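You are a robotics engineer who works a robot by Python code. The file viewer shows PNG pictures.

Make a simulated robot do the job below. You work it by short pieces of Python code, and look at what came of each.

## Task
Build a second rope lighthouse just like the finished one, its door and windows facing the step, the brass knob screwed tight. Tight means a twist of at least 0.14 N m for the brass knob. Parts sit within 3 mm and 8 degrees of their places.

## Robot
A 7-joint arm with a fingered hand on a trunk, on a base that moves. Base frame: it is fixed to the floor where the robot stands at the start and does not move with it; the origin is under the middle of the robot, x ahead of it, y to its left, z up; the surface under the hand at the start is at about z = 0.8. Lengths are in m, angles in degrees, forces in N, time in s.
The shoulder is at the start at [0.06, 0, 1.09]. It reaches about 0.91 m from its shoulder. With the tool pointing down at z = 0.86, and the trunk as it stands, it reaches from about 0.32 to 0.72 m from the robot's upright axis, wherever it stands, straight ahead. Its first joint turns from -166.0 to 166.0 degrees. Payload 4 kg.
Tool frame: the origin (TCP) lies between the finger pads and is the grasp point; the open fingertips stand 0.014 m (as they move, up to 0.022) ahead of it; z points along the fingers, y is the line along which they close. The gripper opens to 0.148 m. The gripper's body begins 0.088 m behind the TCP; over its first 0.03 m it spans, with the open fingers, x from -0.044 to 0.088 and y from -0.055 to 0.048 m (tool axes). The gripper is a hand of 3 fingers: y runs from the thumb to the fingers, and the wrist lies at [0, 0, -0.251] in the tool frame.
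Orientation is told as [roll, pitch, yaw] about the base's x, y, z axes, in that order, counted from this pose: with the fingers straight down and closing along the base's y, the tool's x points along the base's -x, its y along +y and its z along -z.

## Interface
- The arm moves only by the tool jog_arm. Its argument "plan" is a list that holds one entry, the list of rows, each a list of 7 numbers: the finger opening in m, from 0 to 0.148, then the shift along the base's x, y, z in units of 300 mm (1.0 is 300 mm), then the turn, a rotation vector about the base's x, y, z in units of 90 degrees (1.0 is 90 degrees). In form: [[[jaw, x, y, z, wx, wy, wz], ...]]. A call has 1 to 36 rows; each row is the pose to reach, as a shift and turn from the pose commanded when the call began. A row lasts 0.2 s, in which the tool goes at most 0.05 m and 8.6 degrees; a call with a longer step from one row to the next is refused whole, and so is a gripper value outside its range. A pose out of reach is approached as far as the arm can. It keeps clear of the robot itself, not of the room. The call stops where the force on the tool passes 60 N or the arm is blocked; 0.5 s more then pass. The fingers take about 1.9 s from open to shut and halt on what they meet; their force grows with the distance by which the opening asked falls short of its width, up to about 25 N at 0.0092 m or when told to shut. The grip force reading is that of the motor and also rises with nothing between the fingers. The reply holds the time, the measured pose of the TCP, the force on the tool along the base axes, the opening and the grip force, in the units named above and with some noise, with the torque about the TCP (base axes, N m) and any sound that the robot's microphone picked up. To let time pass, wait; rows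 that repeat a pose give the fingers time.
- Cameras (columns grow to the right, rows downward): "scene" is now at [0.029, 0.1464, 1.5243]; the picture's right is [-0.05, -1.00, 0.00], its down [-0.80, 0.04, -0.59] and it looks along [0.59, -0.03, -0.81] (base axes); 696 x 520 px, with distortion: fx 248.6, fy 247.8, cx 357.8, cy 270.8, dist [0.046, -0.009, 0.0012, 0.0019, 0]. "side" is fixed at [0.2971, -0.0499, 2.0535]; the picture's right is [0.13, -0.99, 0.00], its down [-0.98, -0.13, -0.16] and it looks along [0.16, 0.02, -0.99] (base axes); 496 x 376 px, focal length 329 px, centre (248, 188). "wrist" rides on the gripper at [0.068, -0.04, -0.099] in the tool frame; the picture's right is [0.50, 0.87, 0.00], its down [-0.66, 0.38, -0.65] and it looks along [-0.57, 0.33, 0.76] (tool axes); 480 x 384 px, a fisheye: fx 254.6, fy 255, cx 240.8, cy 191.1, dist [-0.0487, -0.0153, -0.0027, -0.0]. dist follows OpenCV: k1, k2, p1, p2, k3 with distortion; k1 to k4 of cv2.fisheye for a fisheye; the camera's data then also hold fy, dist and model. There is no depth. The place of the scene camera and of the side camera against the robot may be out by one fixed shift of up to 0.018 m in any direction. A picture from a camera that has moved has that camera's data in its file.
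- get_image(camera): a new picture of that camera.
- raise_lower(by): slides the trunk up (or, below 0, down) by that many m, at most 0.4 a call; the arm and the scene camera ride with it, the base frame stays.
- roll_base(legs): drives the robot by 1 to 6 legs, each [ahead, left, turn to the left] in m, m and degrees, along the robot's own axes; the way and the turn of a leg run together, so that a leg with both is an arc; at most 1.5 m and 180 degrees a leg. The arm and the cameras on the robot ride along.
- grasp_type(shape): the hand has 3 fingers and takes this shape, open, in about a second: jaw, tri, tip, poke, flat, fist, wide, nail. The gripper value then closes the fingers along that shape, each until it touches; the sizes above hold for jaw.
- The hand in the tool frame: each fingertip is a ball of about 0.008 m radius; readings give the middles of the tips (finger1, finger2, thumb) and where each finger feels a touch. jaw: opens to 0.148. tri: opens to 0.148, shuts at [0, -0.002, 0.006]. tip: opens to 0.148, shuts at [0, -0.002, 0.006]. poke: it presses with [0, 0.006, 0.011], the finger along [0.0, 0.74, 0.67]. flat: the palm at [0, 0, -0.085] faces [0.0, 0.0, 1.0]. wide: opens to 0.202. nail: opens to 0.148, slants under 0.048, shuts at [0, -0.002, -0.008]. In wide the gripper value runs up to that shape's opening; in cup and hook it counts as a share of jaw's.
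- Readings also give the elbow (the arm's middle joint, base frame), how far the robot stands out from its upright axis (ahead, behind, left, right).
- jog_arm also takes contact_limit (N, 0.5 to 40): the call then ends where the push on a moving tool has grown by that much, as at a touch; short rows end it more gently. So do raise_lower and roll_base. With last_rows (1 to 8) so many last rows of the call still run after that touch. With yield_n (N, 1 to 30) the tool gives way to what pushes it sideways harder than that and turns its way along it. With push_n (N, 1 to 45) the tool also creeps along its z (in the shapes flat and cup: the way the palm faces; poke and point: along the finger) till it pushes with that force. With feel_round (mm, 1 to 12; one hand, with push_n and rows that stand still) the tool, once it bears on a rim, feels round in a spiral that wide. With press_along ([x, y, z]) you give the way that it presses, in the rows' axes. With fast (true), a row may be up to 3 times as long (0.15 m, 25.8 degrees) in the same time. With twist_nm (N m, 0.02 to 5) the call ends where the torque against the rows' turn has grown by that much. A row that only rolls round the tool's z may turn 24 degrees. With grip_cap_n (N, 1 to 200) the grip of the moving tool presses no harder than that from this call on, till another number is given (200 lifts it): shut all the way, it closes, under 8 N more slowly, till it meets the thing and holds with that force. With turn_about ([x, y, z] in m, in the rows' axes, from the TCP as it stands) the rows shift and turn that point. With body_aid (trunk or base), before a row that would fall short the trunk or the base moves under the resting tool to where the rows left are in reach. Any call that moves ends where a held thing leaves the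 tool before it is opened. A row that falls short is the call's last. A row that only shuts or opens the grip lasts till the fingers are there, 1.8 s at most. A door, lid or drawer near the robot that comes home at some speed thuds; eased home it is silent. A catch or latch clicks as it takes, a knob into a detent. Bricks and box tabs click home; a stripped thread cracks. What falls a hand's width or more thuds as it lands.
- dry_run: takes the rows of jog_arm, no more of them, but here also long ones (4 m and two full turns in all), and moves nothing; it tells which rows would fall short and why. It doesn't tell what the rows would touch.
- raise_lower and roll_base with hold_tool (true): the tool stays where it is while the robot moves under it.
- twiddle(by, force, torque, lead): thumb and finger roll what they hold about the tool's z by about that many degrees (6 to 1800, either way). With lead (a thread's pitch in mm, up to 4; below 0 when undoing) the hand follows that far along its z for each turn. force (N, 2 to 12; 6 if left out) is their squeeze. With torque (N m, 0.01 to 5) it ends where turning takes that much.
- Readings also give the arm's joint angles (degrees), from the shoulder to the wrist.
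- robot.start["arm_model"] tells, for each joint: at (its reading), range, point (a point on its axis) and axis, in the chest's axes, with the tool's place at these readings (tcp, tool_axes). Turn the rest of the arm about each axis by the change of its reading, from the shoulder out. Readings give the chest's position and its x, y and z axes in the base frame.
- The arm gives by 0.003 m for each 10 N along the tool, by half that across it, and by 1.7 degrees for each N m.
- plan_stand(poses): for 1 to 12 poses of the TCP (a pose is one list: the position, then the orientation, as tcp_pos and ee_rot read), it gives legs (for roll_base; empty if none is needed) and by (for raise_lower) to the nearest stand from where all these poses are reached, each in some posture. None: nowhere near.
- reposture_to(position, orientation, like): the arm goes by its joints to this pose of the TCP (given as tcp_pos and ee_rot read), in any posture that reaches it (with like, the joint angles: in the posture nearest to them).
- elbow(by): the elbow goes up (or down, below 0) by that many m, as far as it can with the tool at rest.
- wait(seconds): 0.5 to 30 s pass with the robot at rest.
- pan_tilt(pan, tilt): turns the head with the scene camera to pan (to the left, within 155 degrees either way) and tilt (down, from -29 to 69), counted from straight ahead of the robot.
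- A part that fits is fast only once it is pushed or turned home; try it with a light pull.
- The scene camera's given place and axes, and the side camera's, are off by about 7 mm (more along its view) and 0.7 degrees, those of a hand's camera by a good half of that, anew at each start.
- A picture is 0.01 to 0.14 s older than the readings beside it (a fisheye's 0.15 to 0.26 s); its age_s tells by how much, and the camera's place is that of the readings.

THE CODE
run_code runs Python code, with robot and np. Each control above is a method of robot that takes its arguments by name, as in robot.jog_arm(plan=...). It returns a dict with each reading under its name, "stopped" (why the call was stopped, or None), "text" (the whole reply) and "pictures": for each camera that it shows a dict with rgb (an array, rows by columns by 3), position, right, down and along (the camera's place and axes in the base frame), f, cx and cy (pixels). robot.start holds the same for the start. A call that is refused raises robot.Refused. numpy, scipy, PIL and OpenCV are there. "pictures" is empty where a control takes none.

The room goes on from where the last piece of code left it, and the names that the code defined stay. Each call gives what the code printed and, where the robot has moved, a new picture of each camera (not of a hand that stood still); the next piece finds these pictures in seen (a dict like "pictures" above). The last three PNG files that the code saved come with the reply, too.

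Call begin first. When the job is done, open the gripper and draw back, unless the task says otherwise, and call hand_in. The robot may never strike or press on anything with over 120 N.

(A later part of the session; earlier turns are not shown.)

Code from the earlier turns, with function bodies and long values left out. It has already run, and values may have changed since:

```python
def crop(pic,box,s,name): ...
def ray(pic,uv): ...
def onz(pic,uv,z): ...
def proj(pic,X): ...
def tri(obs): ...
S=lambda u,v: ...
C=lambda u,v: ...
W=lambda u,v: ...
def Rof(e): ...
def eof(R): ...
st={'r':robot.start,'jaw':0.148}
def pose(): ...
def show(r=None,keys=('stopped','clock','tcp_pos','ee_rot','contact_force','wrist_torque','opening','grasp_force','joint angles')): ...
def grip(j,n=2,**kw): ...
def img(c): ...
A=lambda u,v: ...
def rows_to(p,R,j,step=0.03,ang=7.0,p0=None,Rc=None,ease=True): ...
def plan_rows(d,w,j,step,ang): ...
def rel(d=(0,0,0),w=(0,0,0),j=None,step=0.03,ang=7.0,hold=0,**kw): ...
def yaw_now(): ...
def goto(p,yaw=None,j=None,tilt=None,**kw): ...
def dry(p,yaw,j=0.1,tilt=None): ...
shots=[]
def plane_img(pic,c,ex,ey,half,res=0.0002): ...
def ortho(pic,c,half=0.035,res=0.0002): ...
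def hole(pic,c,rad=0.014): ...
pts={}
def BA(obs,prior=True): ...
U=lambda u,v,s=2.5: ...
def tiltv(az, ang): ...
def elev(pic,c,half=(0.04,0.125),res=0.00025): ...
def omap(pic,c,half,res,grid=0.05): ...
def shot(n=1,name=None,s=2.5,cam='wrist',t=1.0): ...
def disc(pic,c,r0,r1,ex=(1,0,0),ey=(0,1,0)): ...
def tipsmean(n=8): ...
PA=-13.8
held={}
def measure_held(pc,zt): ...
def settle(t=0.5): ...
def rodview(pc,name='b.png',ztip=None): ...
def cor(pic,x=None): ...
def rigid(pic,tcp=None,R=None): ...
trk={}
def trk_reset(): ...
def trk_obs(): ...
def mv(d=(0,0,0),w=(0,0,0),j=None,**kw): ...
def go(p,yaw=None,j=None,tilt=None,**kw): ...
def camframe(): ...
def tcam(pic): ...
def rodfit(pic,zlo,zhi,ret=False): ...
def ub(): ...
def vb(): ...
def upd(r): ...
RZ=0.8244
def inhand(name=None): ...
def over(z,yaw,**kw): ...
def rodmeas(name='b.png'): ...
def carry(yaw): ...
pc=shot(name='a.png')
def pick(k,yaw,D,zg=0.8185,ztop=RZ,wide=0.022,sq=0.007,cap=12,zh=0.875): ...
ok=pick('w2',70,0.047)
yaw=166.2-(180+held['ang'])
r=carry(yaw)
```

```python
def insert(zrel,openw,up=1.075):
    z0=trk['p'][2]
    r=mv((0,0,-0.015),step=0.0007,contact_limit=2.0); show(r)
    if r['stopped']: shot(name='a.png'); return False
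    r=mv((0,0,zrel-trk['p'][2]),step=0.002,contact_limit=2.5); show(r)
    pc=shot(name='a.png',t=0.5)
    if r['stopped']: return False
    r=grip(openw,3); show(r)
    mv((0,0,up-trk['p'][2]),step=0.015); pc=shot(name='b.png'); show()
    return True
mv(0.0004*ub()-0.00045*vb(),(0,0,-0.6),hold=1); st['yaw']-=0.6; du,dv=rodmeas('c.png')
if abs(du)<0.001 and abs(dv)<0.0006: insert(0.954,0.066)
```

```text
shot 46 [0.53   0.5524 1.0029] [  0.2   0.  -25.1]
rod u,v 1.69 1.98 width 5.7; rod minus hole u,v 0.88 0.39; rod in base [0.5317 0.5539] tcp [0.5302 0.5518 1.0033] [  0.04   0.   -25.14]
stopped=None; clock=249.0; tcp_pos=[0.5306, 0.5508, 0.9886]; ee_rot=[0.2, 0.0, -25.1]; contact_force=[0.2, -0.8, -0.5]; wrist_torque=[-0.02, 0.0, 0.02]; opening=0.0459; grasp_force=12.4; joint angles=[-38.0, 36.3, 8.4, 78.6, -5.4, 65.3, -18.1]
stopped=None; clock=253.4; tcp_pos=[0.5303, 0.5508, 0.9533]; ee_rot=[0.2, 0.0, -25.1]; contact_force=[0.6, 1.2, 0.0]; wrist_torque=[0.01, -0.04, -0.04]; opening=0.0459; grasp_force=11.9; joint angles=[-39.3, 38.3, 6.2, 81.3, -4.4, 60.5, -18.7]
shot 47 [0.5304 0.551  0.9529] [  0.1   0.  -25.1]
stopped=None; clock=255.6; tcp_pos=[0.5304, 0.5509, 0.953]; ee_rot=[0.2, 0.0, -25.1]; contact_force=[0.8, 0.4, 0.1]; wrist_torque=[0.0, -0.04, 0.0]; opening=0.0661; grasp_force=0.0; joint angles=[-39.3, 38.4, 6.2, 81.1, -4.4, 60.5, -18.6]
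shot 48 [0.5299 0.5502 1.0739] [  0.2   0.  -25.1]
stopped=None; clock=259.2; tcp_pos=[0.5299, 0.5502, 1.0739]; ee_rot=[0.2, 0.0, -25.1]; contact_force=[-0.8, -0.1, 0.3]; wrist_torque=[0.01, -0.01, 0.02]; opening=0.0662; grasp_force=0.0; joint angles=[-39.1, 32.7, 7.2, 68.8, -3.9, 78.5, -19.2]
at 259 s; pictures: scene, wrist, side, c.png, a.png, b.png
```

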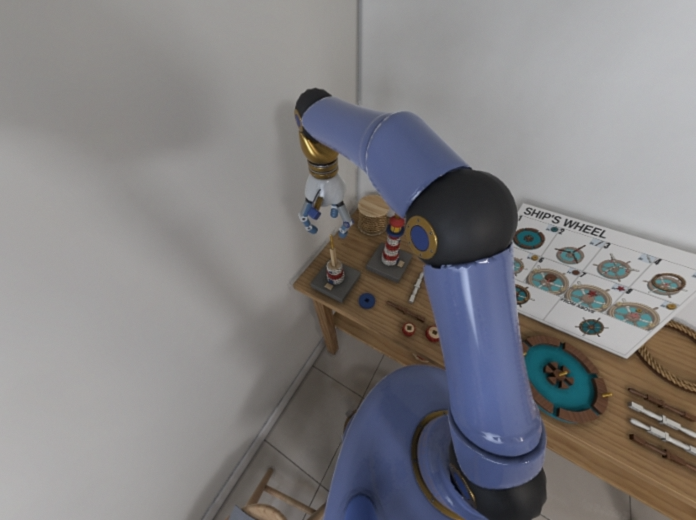

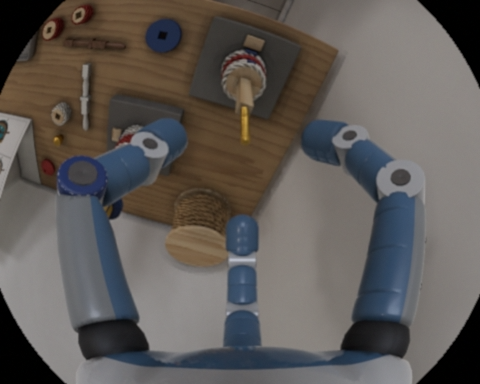

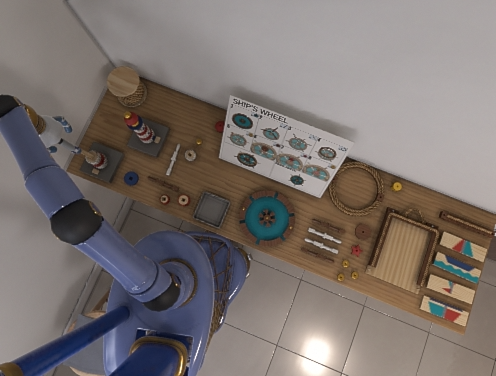

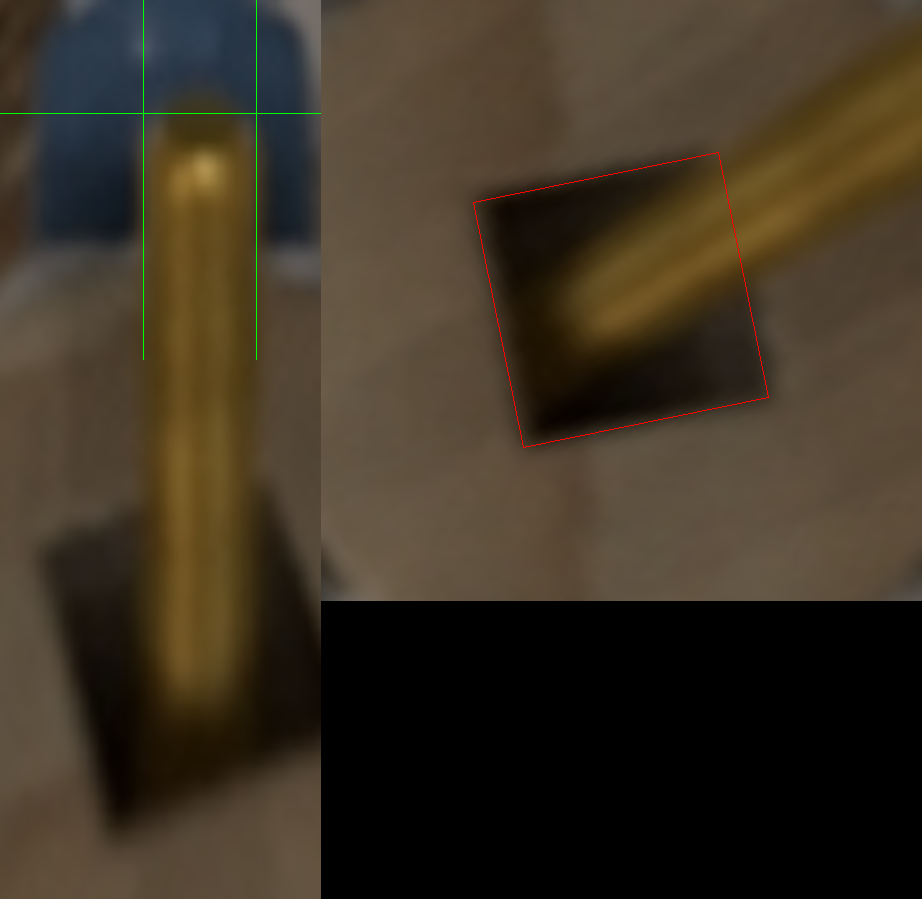

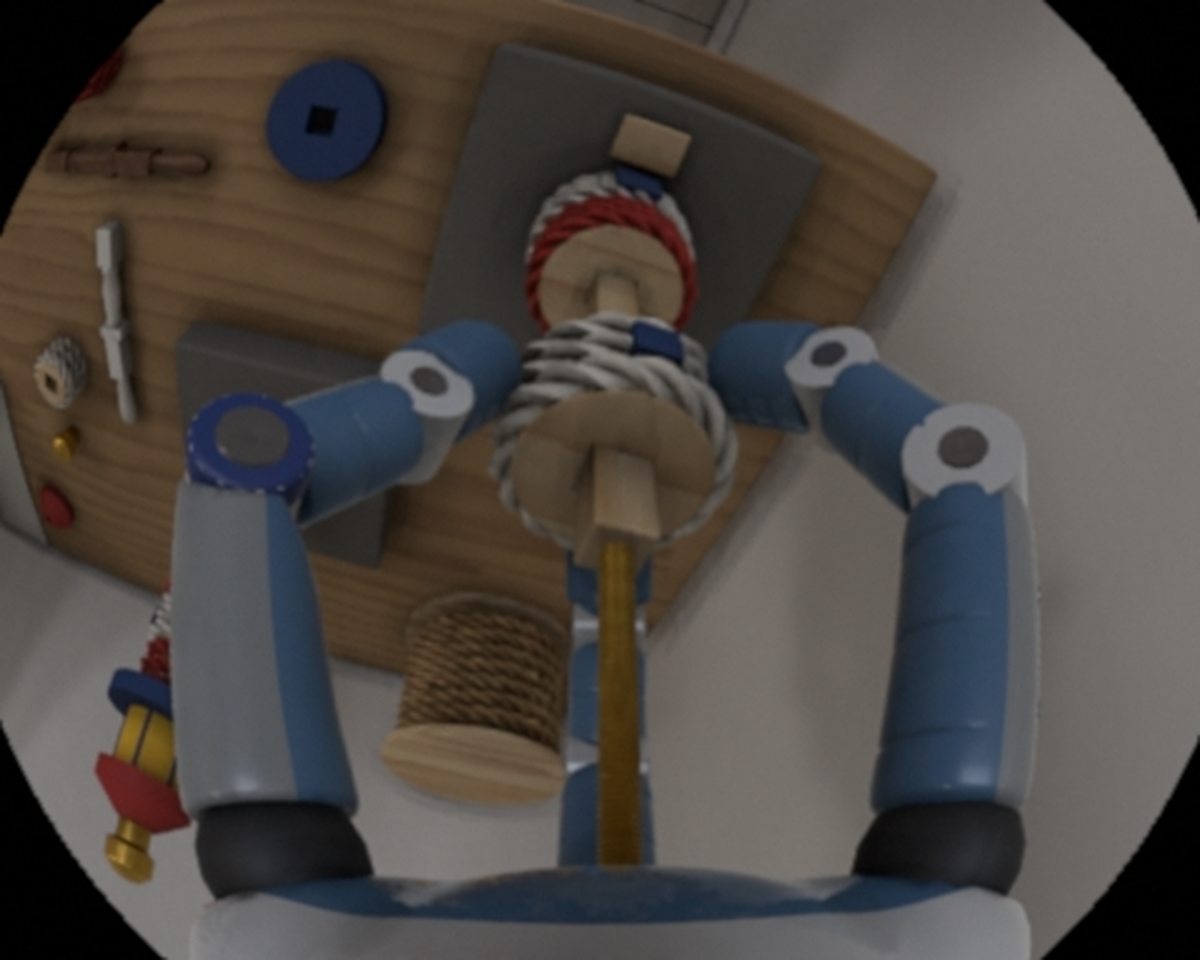

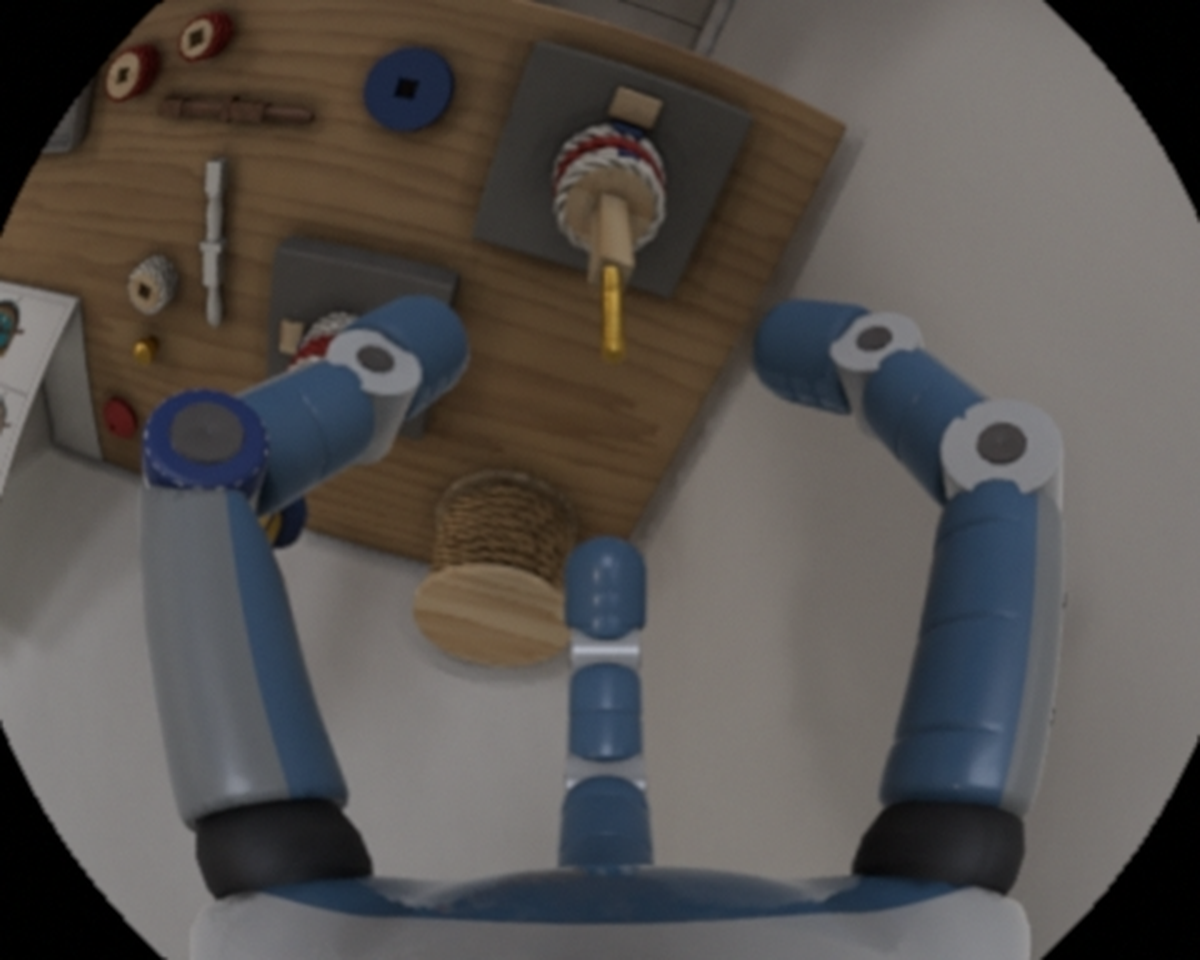

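```python
POST=np.array([0.5307,0.5537])
go((0.49,0.44,1.10),0); go((0.44,0.23,0.98),36,j=0.056); show()
ok=pick('r2',36,0.043,wide=0.013)
if ok:
    inhand(); mv((0,0,0.035),step=0.008); show(); inhand('c.png')
    go((0.45,0.23,0.95),36)
    yaw=36+((PA-held['ang']-36+45)%90-45); print(yaw)
    r=carry(yaw); du,dv=rodmeas()
```

```text
stopped=None; clock=263.4; tcp_pos=[0.4404, 0.2304, 0.9809]; ee_rot=[0.1, -0.1, 36.2]; contact_force=[0.7, -0.7, -0.7]; wrist_torque=[0.03, -0.03, -0.01]; opening=0.0563; grasp_force=0.1; joint angles=[-8.2, 1.0, 0.9, 132.2, 0.0, 46.7, -117.0]
shot 49 [0.4287 0.2162 0.8744] [-0.1  0.  36. ]
hover [0.4272 0.2163 0.8244] -14.0 12.5
shot 50 [0.4267 0.2177 0.8178] [-0.1 -0.1 36.1]
down [0.     0.0004 0.006 ] -13.9 12.6
stopped=None; clock=271.6; tcp_pos=[0.4267, 0.2177, 0.8178]; ee_rot=[-0.1, -0.1, 36.1]; contact_force=[-0.3, 0.0, 0.1]; wrist_torque=[-0.01, 0.0, -0.01]; opening=0.0437; grasp_force=11.8; joint angles=[-6.5, 26.1, 0.4, 140.9, -1.4, 12.9, -117.8]
[[0.0193, 0.0103, 0.0049], [-0.0182, 0.0105, 0.0049], [0.0003, -0.0241, 0.0056]]
shot 51 [0.4267 0.2177 0.8178] [-0.1 -0.1 36.1]
in hand: u,v (mm) -0.04 -0.16 angle 40.4 size 12.75
stopped=None; clock=274.0; tcp_pos=[0.4266, 0.2159, 0.853]; ee_rot=[-0.1, -0.1, 36.1]; contact_force=[-1.3, 0.0, 0.1]; wrist_torque=[0.01, 0.05, 0.02]; opening=0.0437; grasp_force=12.2; joint angles=[-7.8, 19.4, -1.0, 140.9, 0.7, 19.7, -119.7]
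shot 52 [0.4266 0.216  0.8529] [-0.1 -0.1 36.1]
in hand: u,v (mm) -0.09 -0.14 angle 40.6 size 12.66
35.6031988759557
shot 53 [0.5293 0.5534 1.099 ] [-0.4  0.  35.5]
in hand: u,v (mm) -0.34 -0.76 angle 41.0 size 12.47
stopped=None; clock=285.6; tcp_pos=[0.5306, 0.5554, 1.0027]; ee_rot=[-0.4, 0.0, 35.5]; contact_force=[-0.6, 1.0, -0.1]; wrist_torque=[-0.02, 0.01, 0.02]; opening=0.0433; grasp_force=12.0; joint angles=[-36.7, 36.3, 11.2, 76.2, -7.3, 68.3, -77.0]
shot 54 [0.5305 0.5554 1.0029] [-0.4  0.  35.5]
rod u,v -1.29 -0.60 width 6.3; rod minus hole u,v -0.96 0.16; rod in base [0.5302 0.553 ] tcp [0.5302 0.5545 1.003 ] [-0.05  0.   35.59]
at 286 s; pictures: scene, wrist, side, c.png, a.png, b.png
```

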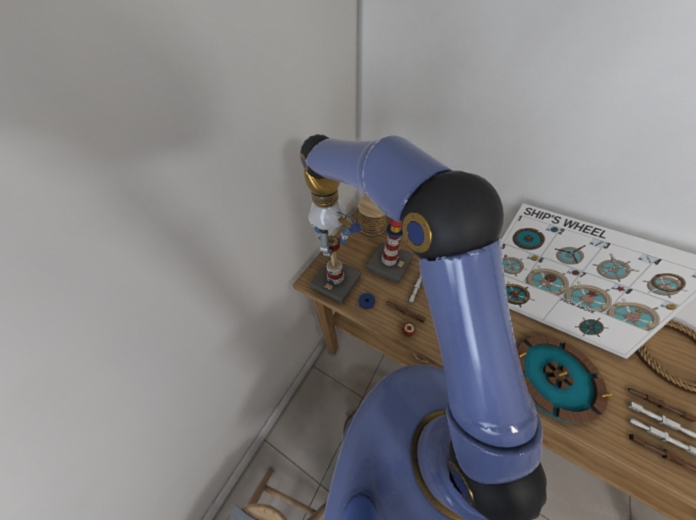

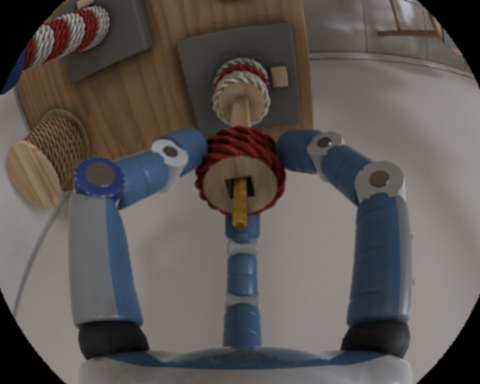

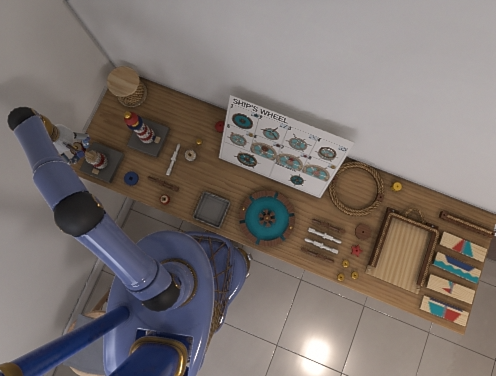

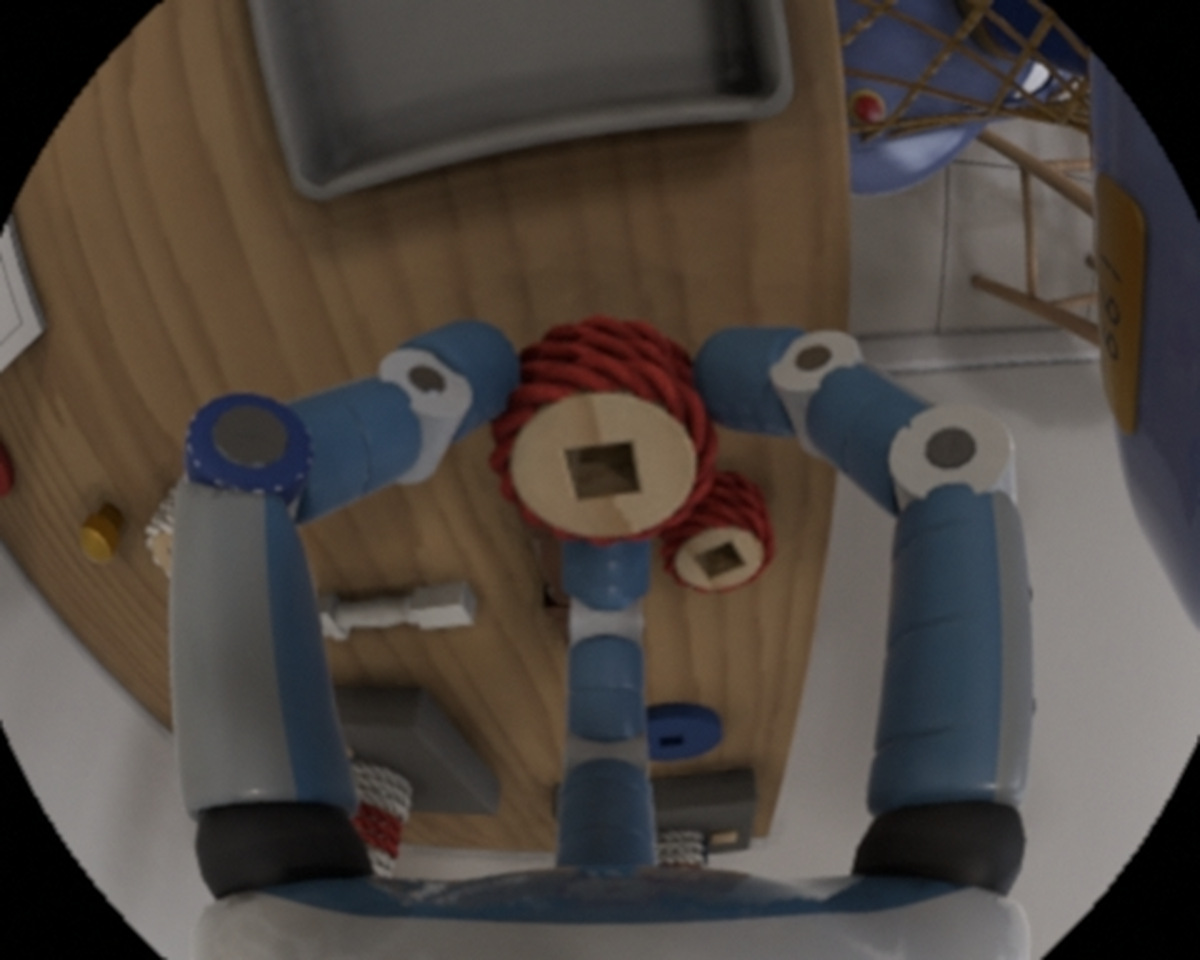

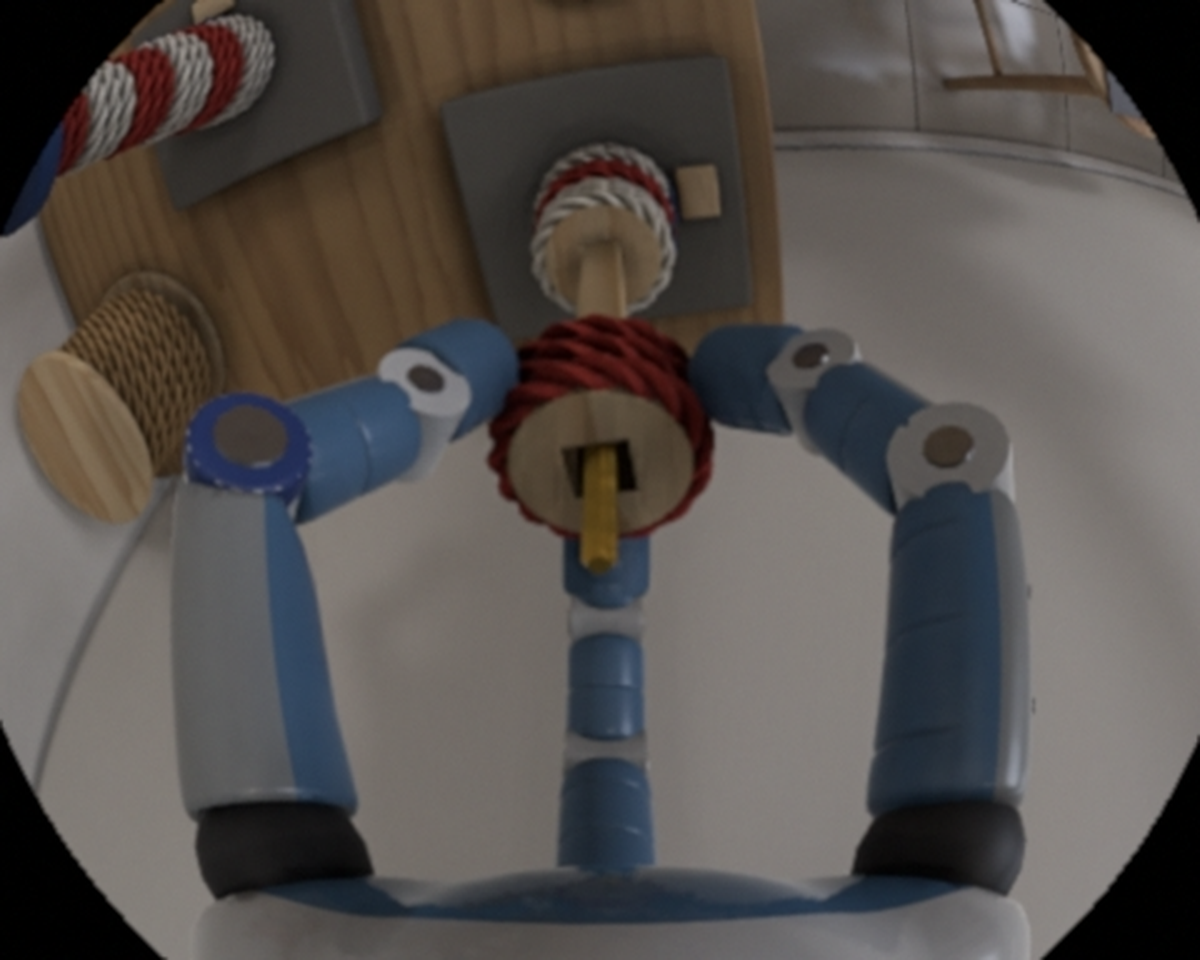

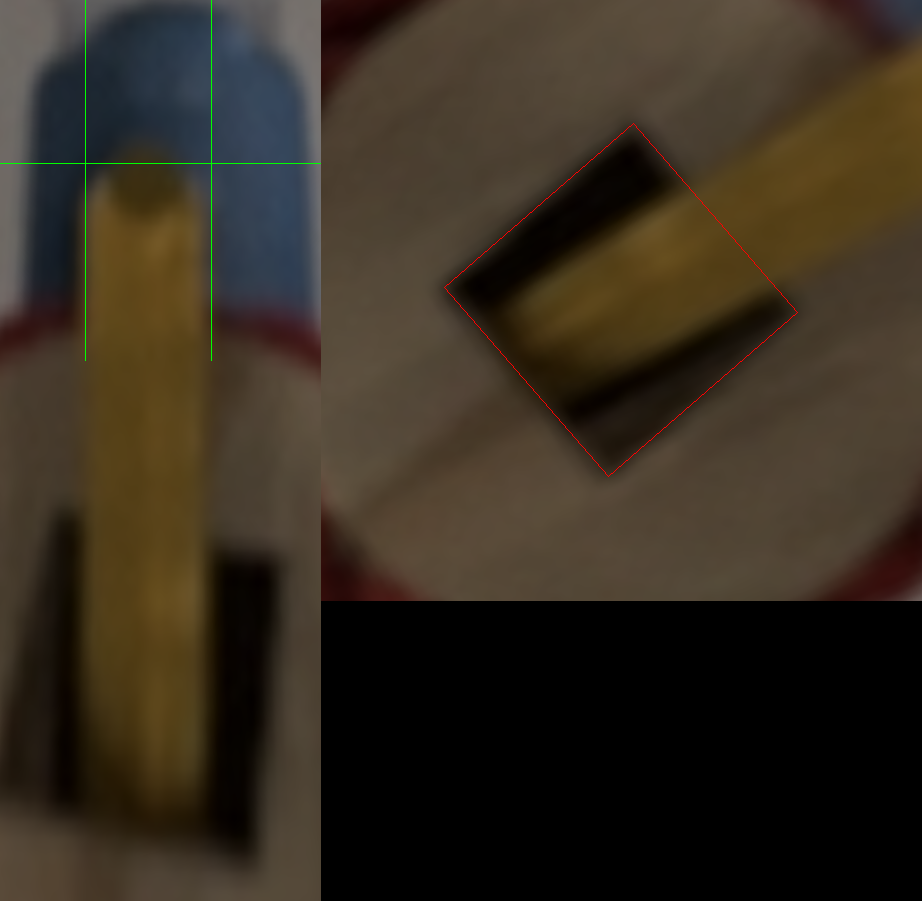

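```python
mv(-0.0012*ub()+0.0001*vb(),(0,0,-0.4),hold=1); st['yaw']-=0.4; du,dv=rodmeas('c.png')
if abs(du)<0.001 and abs(dv)<0.0006: insert(0.954,0.06)
```

```text
shot 55 [0.5292 0.5532 1.0028] [-0.3  0.1 35. ]
rod u,v 1.34 -0.88 width 6.1; rod minus hole u,v 1.68 -0.11; rod in base [0.5309 0.5542] tcp [0.5296 0.5534 1.0029] [-0.08  0.01 35.17]
at 288 s; pictures: scene, wrist, side, a.png, c.png
```

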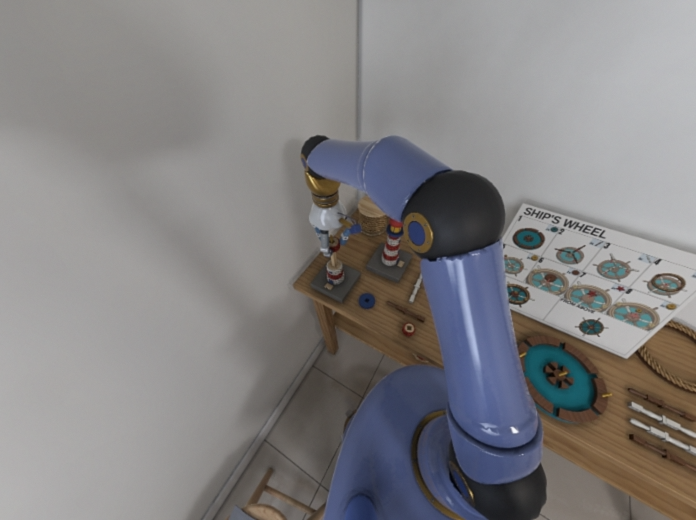

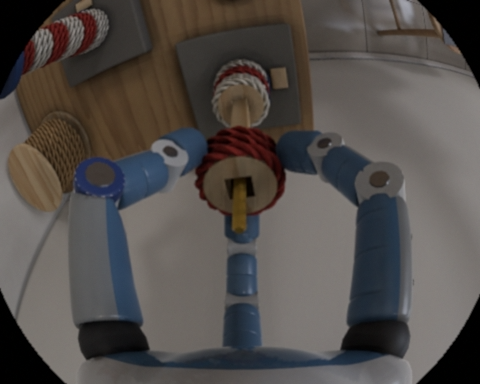

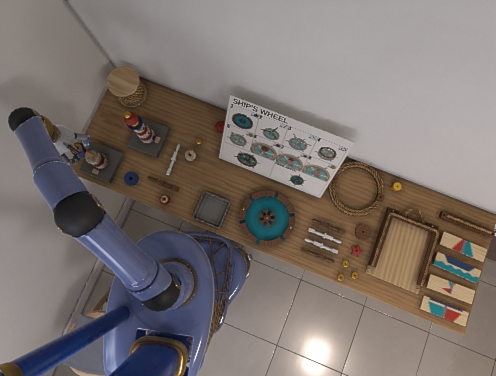

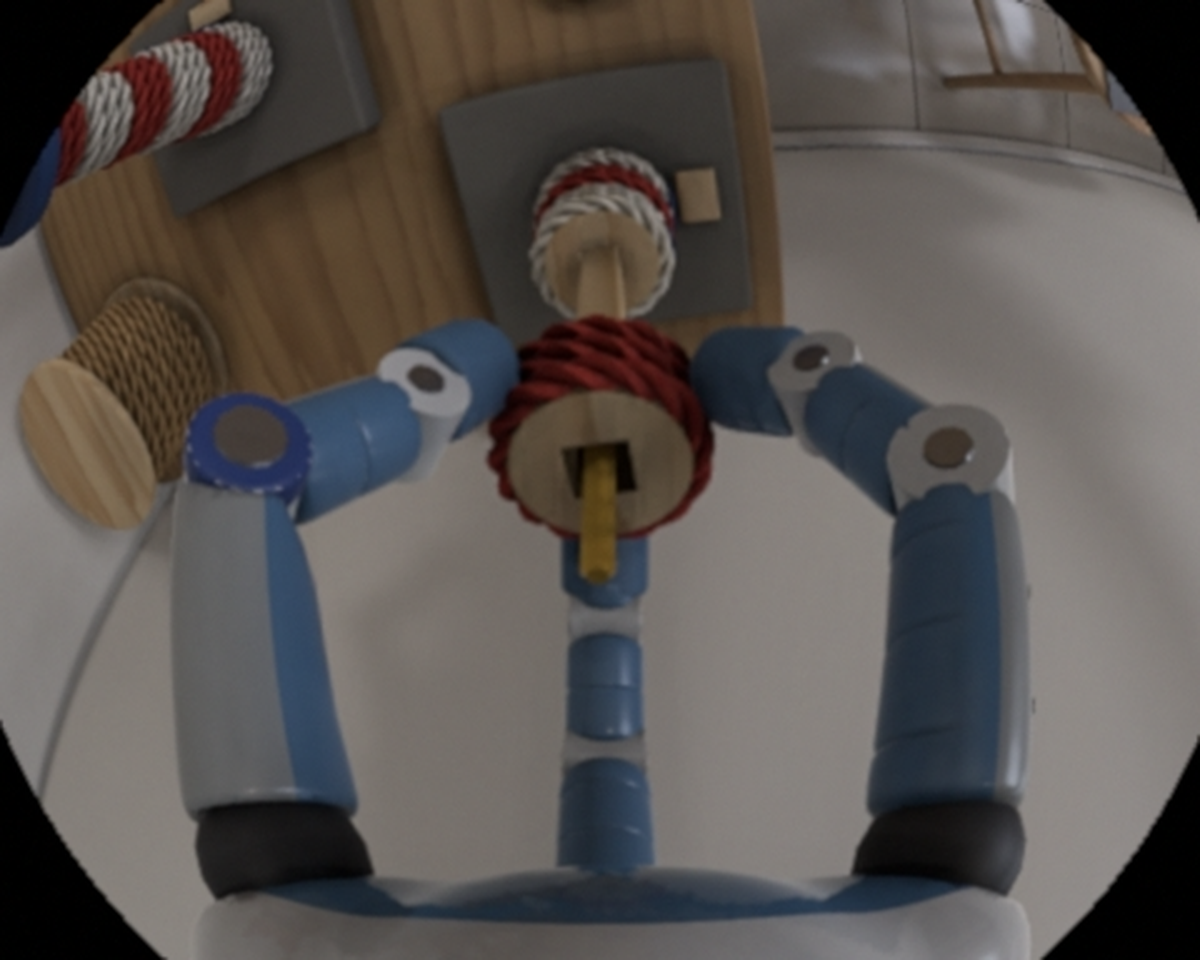

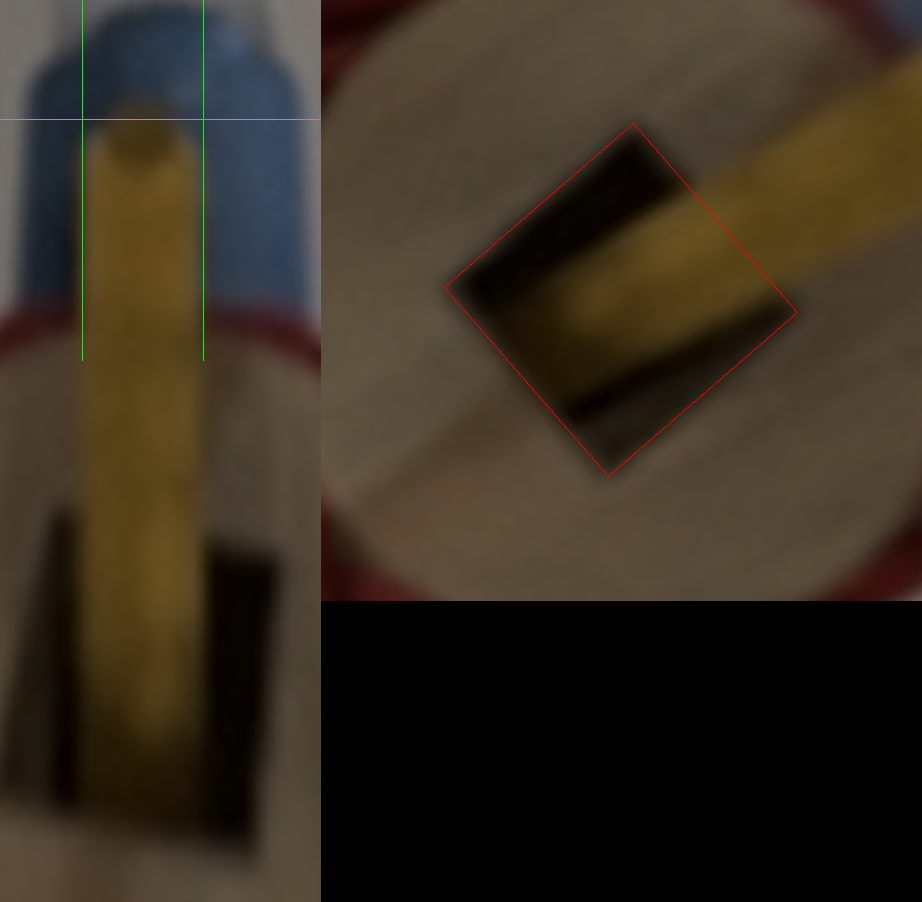

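```python
def align(n=4,u0=0.0003):
    for i in range(n):
        du,dv=rodmeas('c.png')
        if abs(du-u0)<0.0006 and abs(dv)<0.0005: return True
        mv(0.6*(du-u0)*ub()+0.7*dv*vb(),hold=1)
    return False
mv(0.0008*ub(),hold=1)
if align(): insert(0.954,0.06)
```

```text
shot 56 [0.5297 0.5536 1.0027] [-0.3  0.1 35. ]
rod u,v 0.42 -0.93 width 6.0; rod minus hole u,v 0.76 -0.16; rod in base [0.5309 0.554 ] tcp [0.5299 0.554  1.0029] [-0.11  0.02 35.15]
stopped=None; clock=293.8; tcp_pos=[0.5305, 0.5542, 0.9886]; ee_rot=[-0.2, 0.0, 35.0]; contact_force=[1.0, 2.0, 0.4]; wrist_torque=[0.03, -0.01, 0.04]; opening=0.0428; grasp_force=11.8; joint angles=[-36.6, 36.9, 11.1, 77.7, -7.4, 66.1, -76.5]
stopped=None; clock=298.1; tcp_pos=[0.5307, 0.5552, 0.9539]; ee_rot=[-0.3, 0.1, 35.0]; contact_force=[0.7, 0.2, -0.1]; wrist_torque=[-0.01, 0.04, 0.02]; opening=0.0433; grasp_force=11.8; joint angles=[-36.6, 39.2, 11.0, 80.3, -8.1, 61.4, -75.9]
shot 57 [0.5307 0.5552 0.9539] [-0.3  0.1 35. ]
stopped=None; clock=300.2; tcp_pos=[0.5307, 0.5552, 0.954]; ee_rot=[-0.3, 0.1, 35.0]; contact_force=[-0.4, 0.2, 0.0]; wrist_torque=[0.01, 0.01, 0.01]; opening=0.0596; grasp_force=0.1; joint angles=[-36.6, 39.1, 11.0, 80.3, -8.1, 61.4, -75.9]
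shot 58 [0.5294 0.5531 1.0757] [-0.3  0.1 35. ]
stopped=None; clock=303.8; tcp_pos=[0.5294, 0.5531, 1.0757]; ee_rot=[-0.3, 0.1, 35.0]; contact_force=[0.3, 0.1, 0.4]; wrist_torque=[0.0, 0.0, -0.01]; opening=0.0596; grasp_force=0.2; joint angles=[-36.2, 33.6, 12.5, 67.9, -7.2, 79.3, -76.9]
at 304 s; pictures: scene, wrist, side, c.png, a.png, b.png
```

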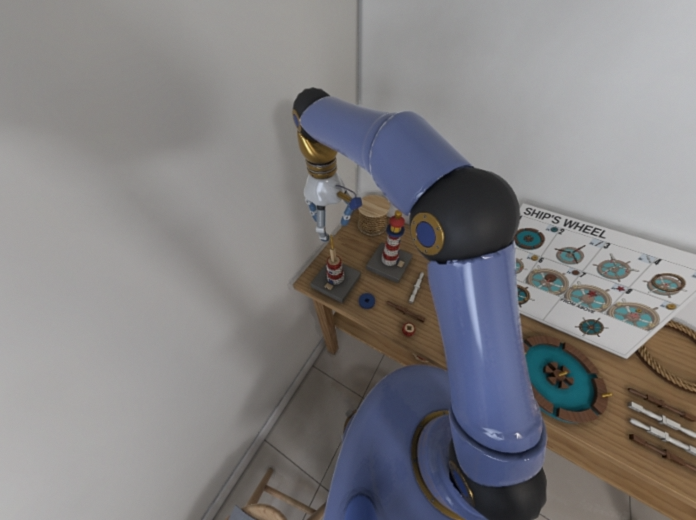

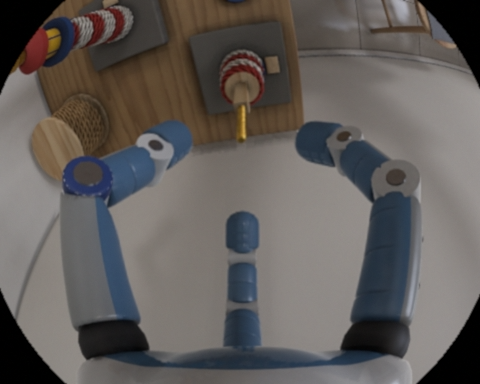

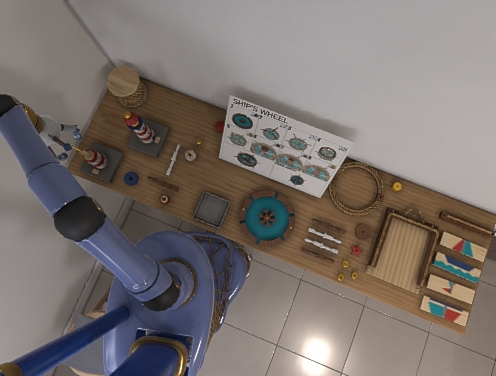

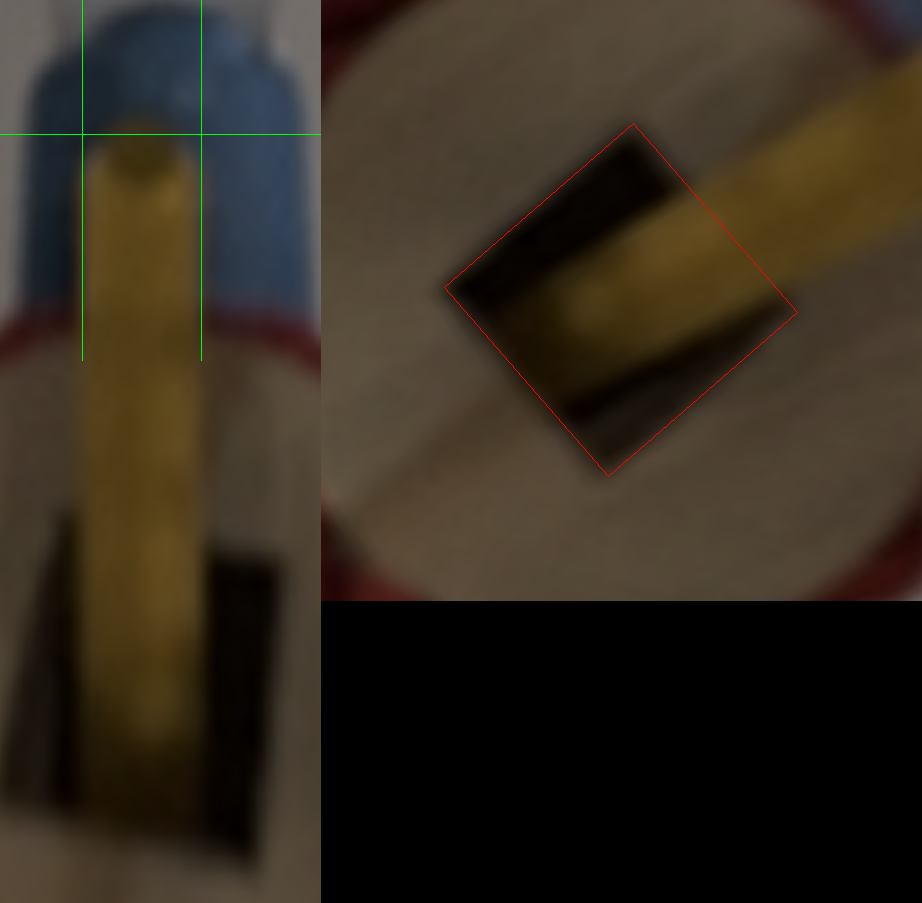

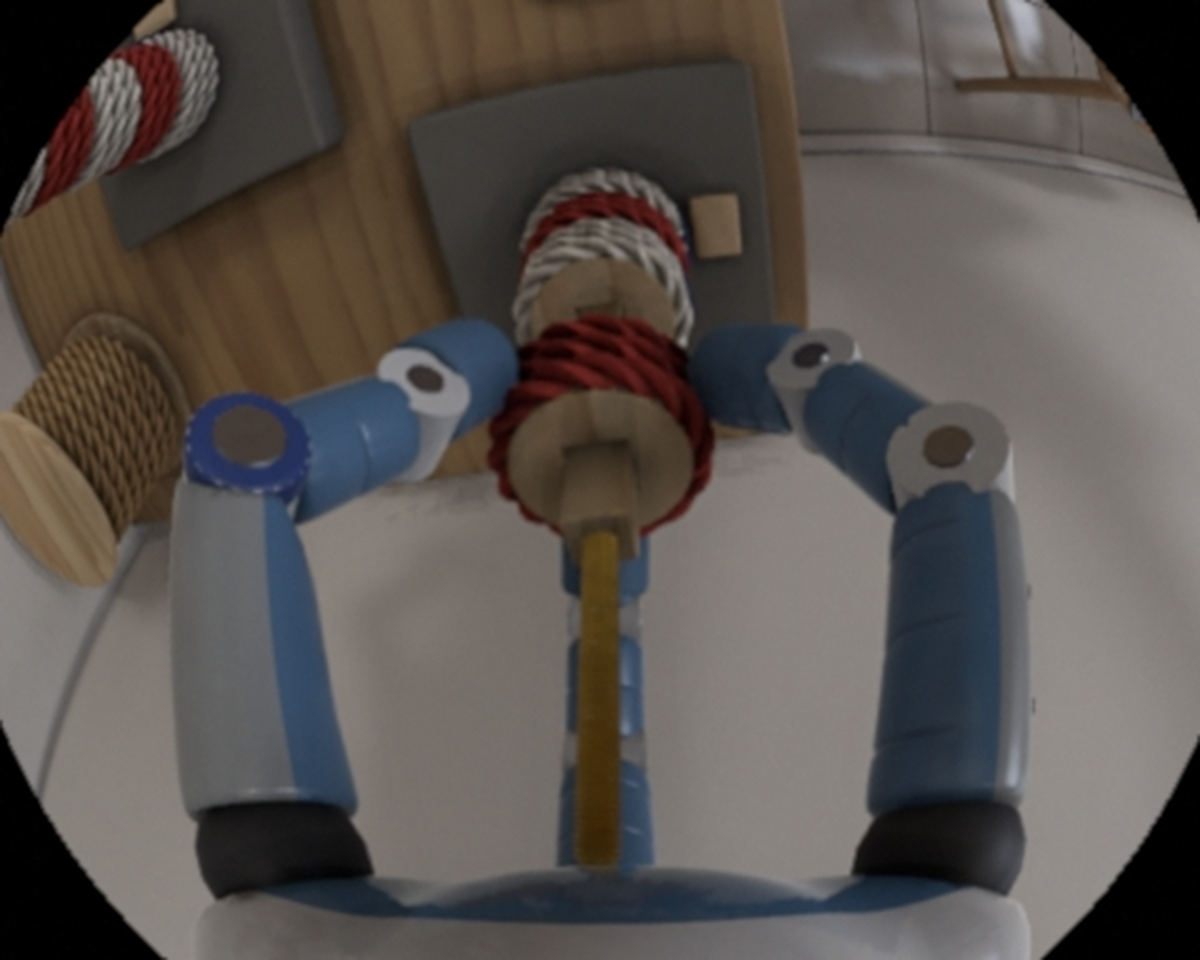

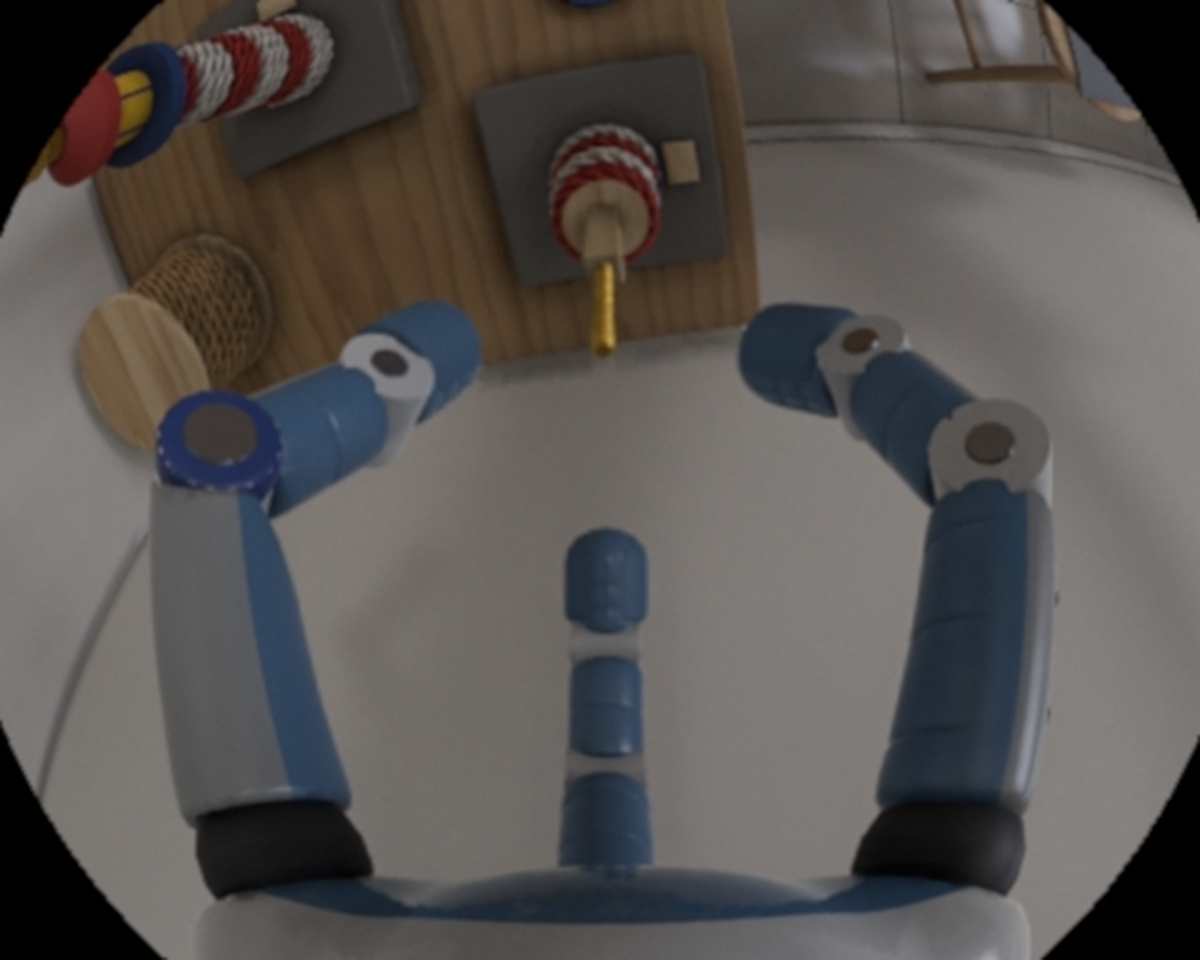

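```python
go((0.50,0.42,1.11),10); go((0.54,0.24,1.05),-70); go((0.6042,0.2194,0.95),-130,j=0.056); show()
ok=pick('w3',-130,0.039,wide=0.017)
if ok:
    inhand(); mv((0,0,0.035),step=0.008); show(); inhand('c.png')
    win=-31+((held['ang']+st['yaw']+31+45)%90-45); print('window azimuth',win)
    yaw=st['yaw']+166.2-win; print(yaw)
    go((0.56,0.22,0.97),-90); go((0.51,0.24,1.05),-10)
    r=carry(yaw); du,dv=rodmeas()
```

```text
stopped=None; clock=311.4; tcp_pos=[0.6046, 0.2195, 0.9499]; ee_rot=[-0.2, 0.0, -129.8]; contact_force=[0.0, -0.3, -0.9]; wrist_torque=[0.0, 0.04, -0.01]; opening=0.0569; grasp_force=0.1; joint angles=[-20.5, 29.2, -20.8, 100.2, 12.6, 53.0, 34.4]
shot 59 [0.6046 0.2198 0.8755] [  -0.2    0.  -129.7]
hover [0.6052 0.2197 0.8244] -31.7 12.5
shot 60 [0.6051 0.2186 0.8181] [   0.1   -0.1 -130. ]
down [0.001  0.0001 0.006 ] -31.7 12.5
stopped=None; clock=319.6; tcp_pos=[0.6051, 0.2186, 0.818]; ee_rot=[0.1, -0.1, -130.0]; contact_force=[0.4, -0.6, 0.6]; wrist_torque=[0.01, 0.0, -0.04]; opening=0.0381; grasp_force=11.9; joint angles=[-16.7, 43.3, -15.6, 103.3, 18.0, 35.8, 30.5]
[[0.017, 0.0117, 0.0047], [-0.0169, 0.0108, 0.0044], [0.0004, -0.0188, 0.0042]]
shot 61 [0.6051 0.2186 0.8181] [   0.1   -0.1 -130. ]
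in hand: u,v (mm) 0.81 1.63 angle 9.3 size 12.6
stopped=None; clock=321.9; tcp_pos=[0.6054, 0.2187, 0.8545]; ee_rot=[0.1, -0.1, -130.0]; contact_force=[-0.5, -0.8, 0.3]; wrist_torque=[-0.01, 0.01, 0.04]; opening=0.0381; grasp_force=12.4; joint angles=[-17.8, 39.1, -17.1, 103.2, 16.4, 40.1, 31.7]
shot 62 [0.6054 0.2188 0.8543] [   0.1   -0.1 -130. ]
in hand: u,v (mm) 0.8 1.65 angle 9.4 size 12.58
window azimuth -30.6488073298721
66.84880732987214
shot 63 [0.5308 0.5549 1.0997] [ 0.2  0.2 66.8]
in hand: u,v (mm) 0.91 2.57 angle 10.0 size 12.48
stopped=None; clock=337.2; tcp_pos=[0.5338, 0.5546, 1.0033]; ee_rot=[0.2, 0.2, 66.8]; contact_force=[-0.2, -0.6, 0.1]; wrist_torque=[0.02, -0.01, -0.02]; opening=0.0379; grasp_force=11.6; joint angles=[-32.7, 37.2, 17.0, 75.6, -10.8, 69.1, -106.3]
shot 64 [0.5337 0.5547 1.0034] [ 0.2  0.2 66.8]
rod u,v -0.12 3.20 width 5.2; rod minus hole u,v -1.03 0.63; rod in base [0.5303 0.5528] tcp [0.5334 0.5533 1.0031] [ 0.03  0.02 66.84]
at 338 s; pictures: scene, wrist, side, c.png, a.png, b.png
```

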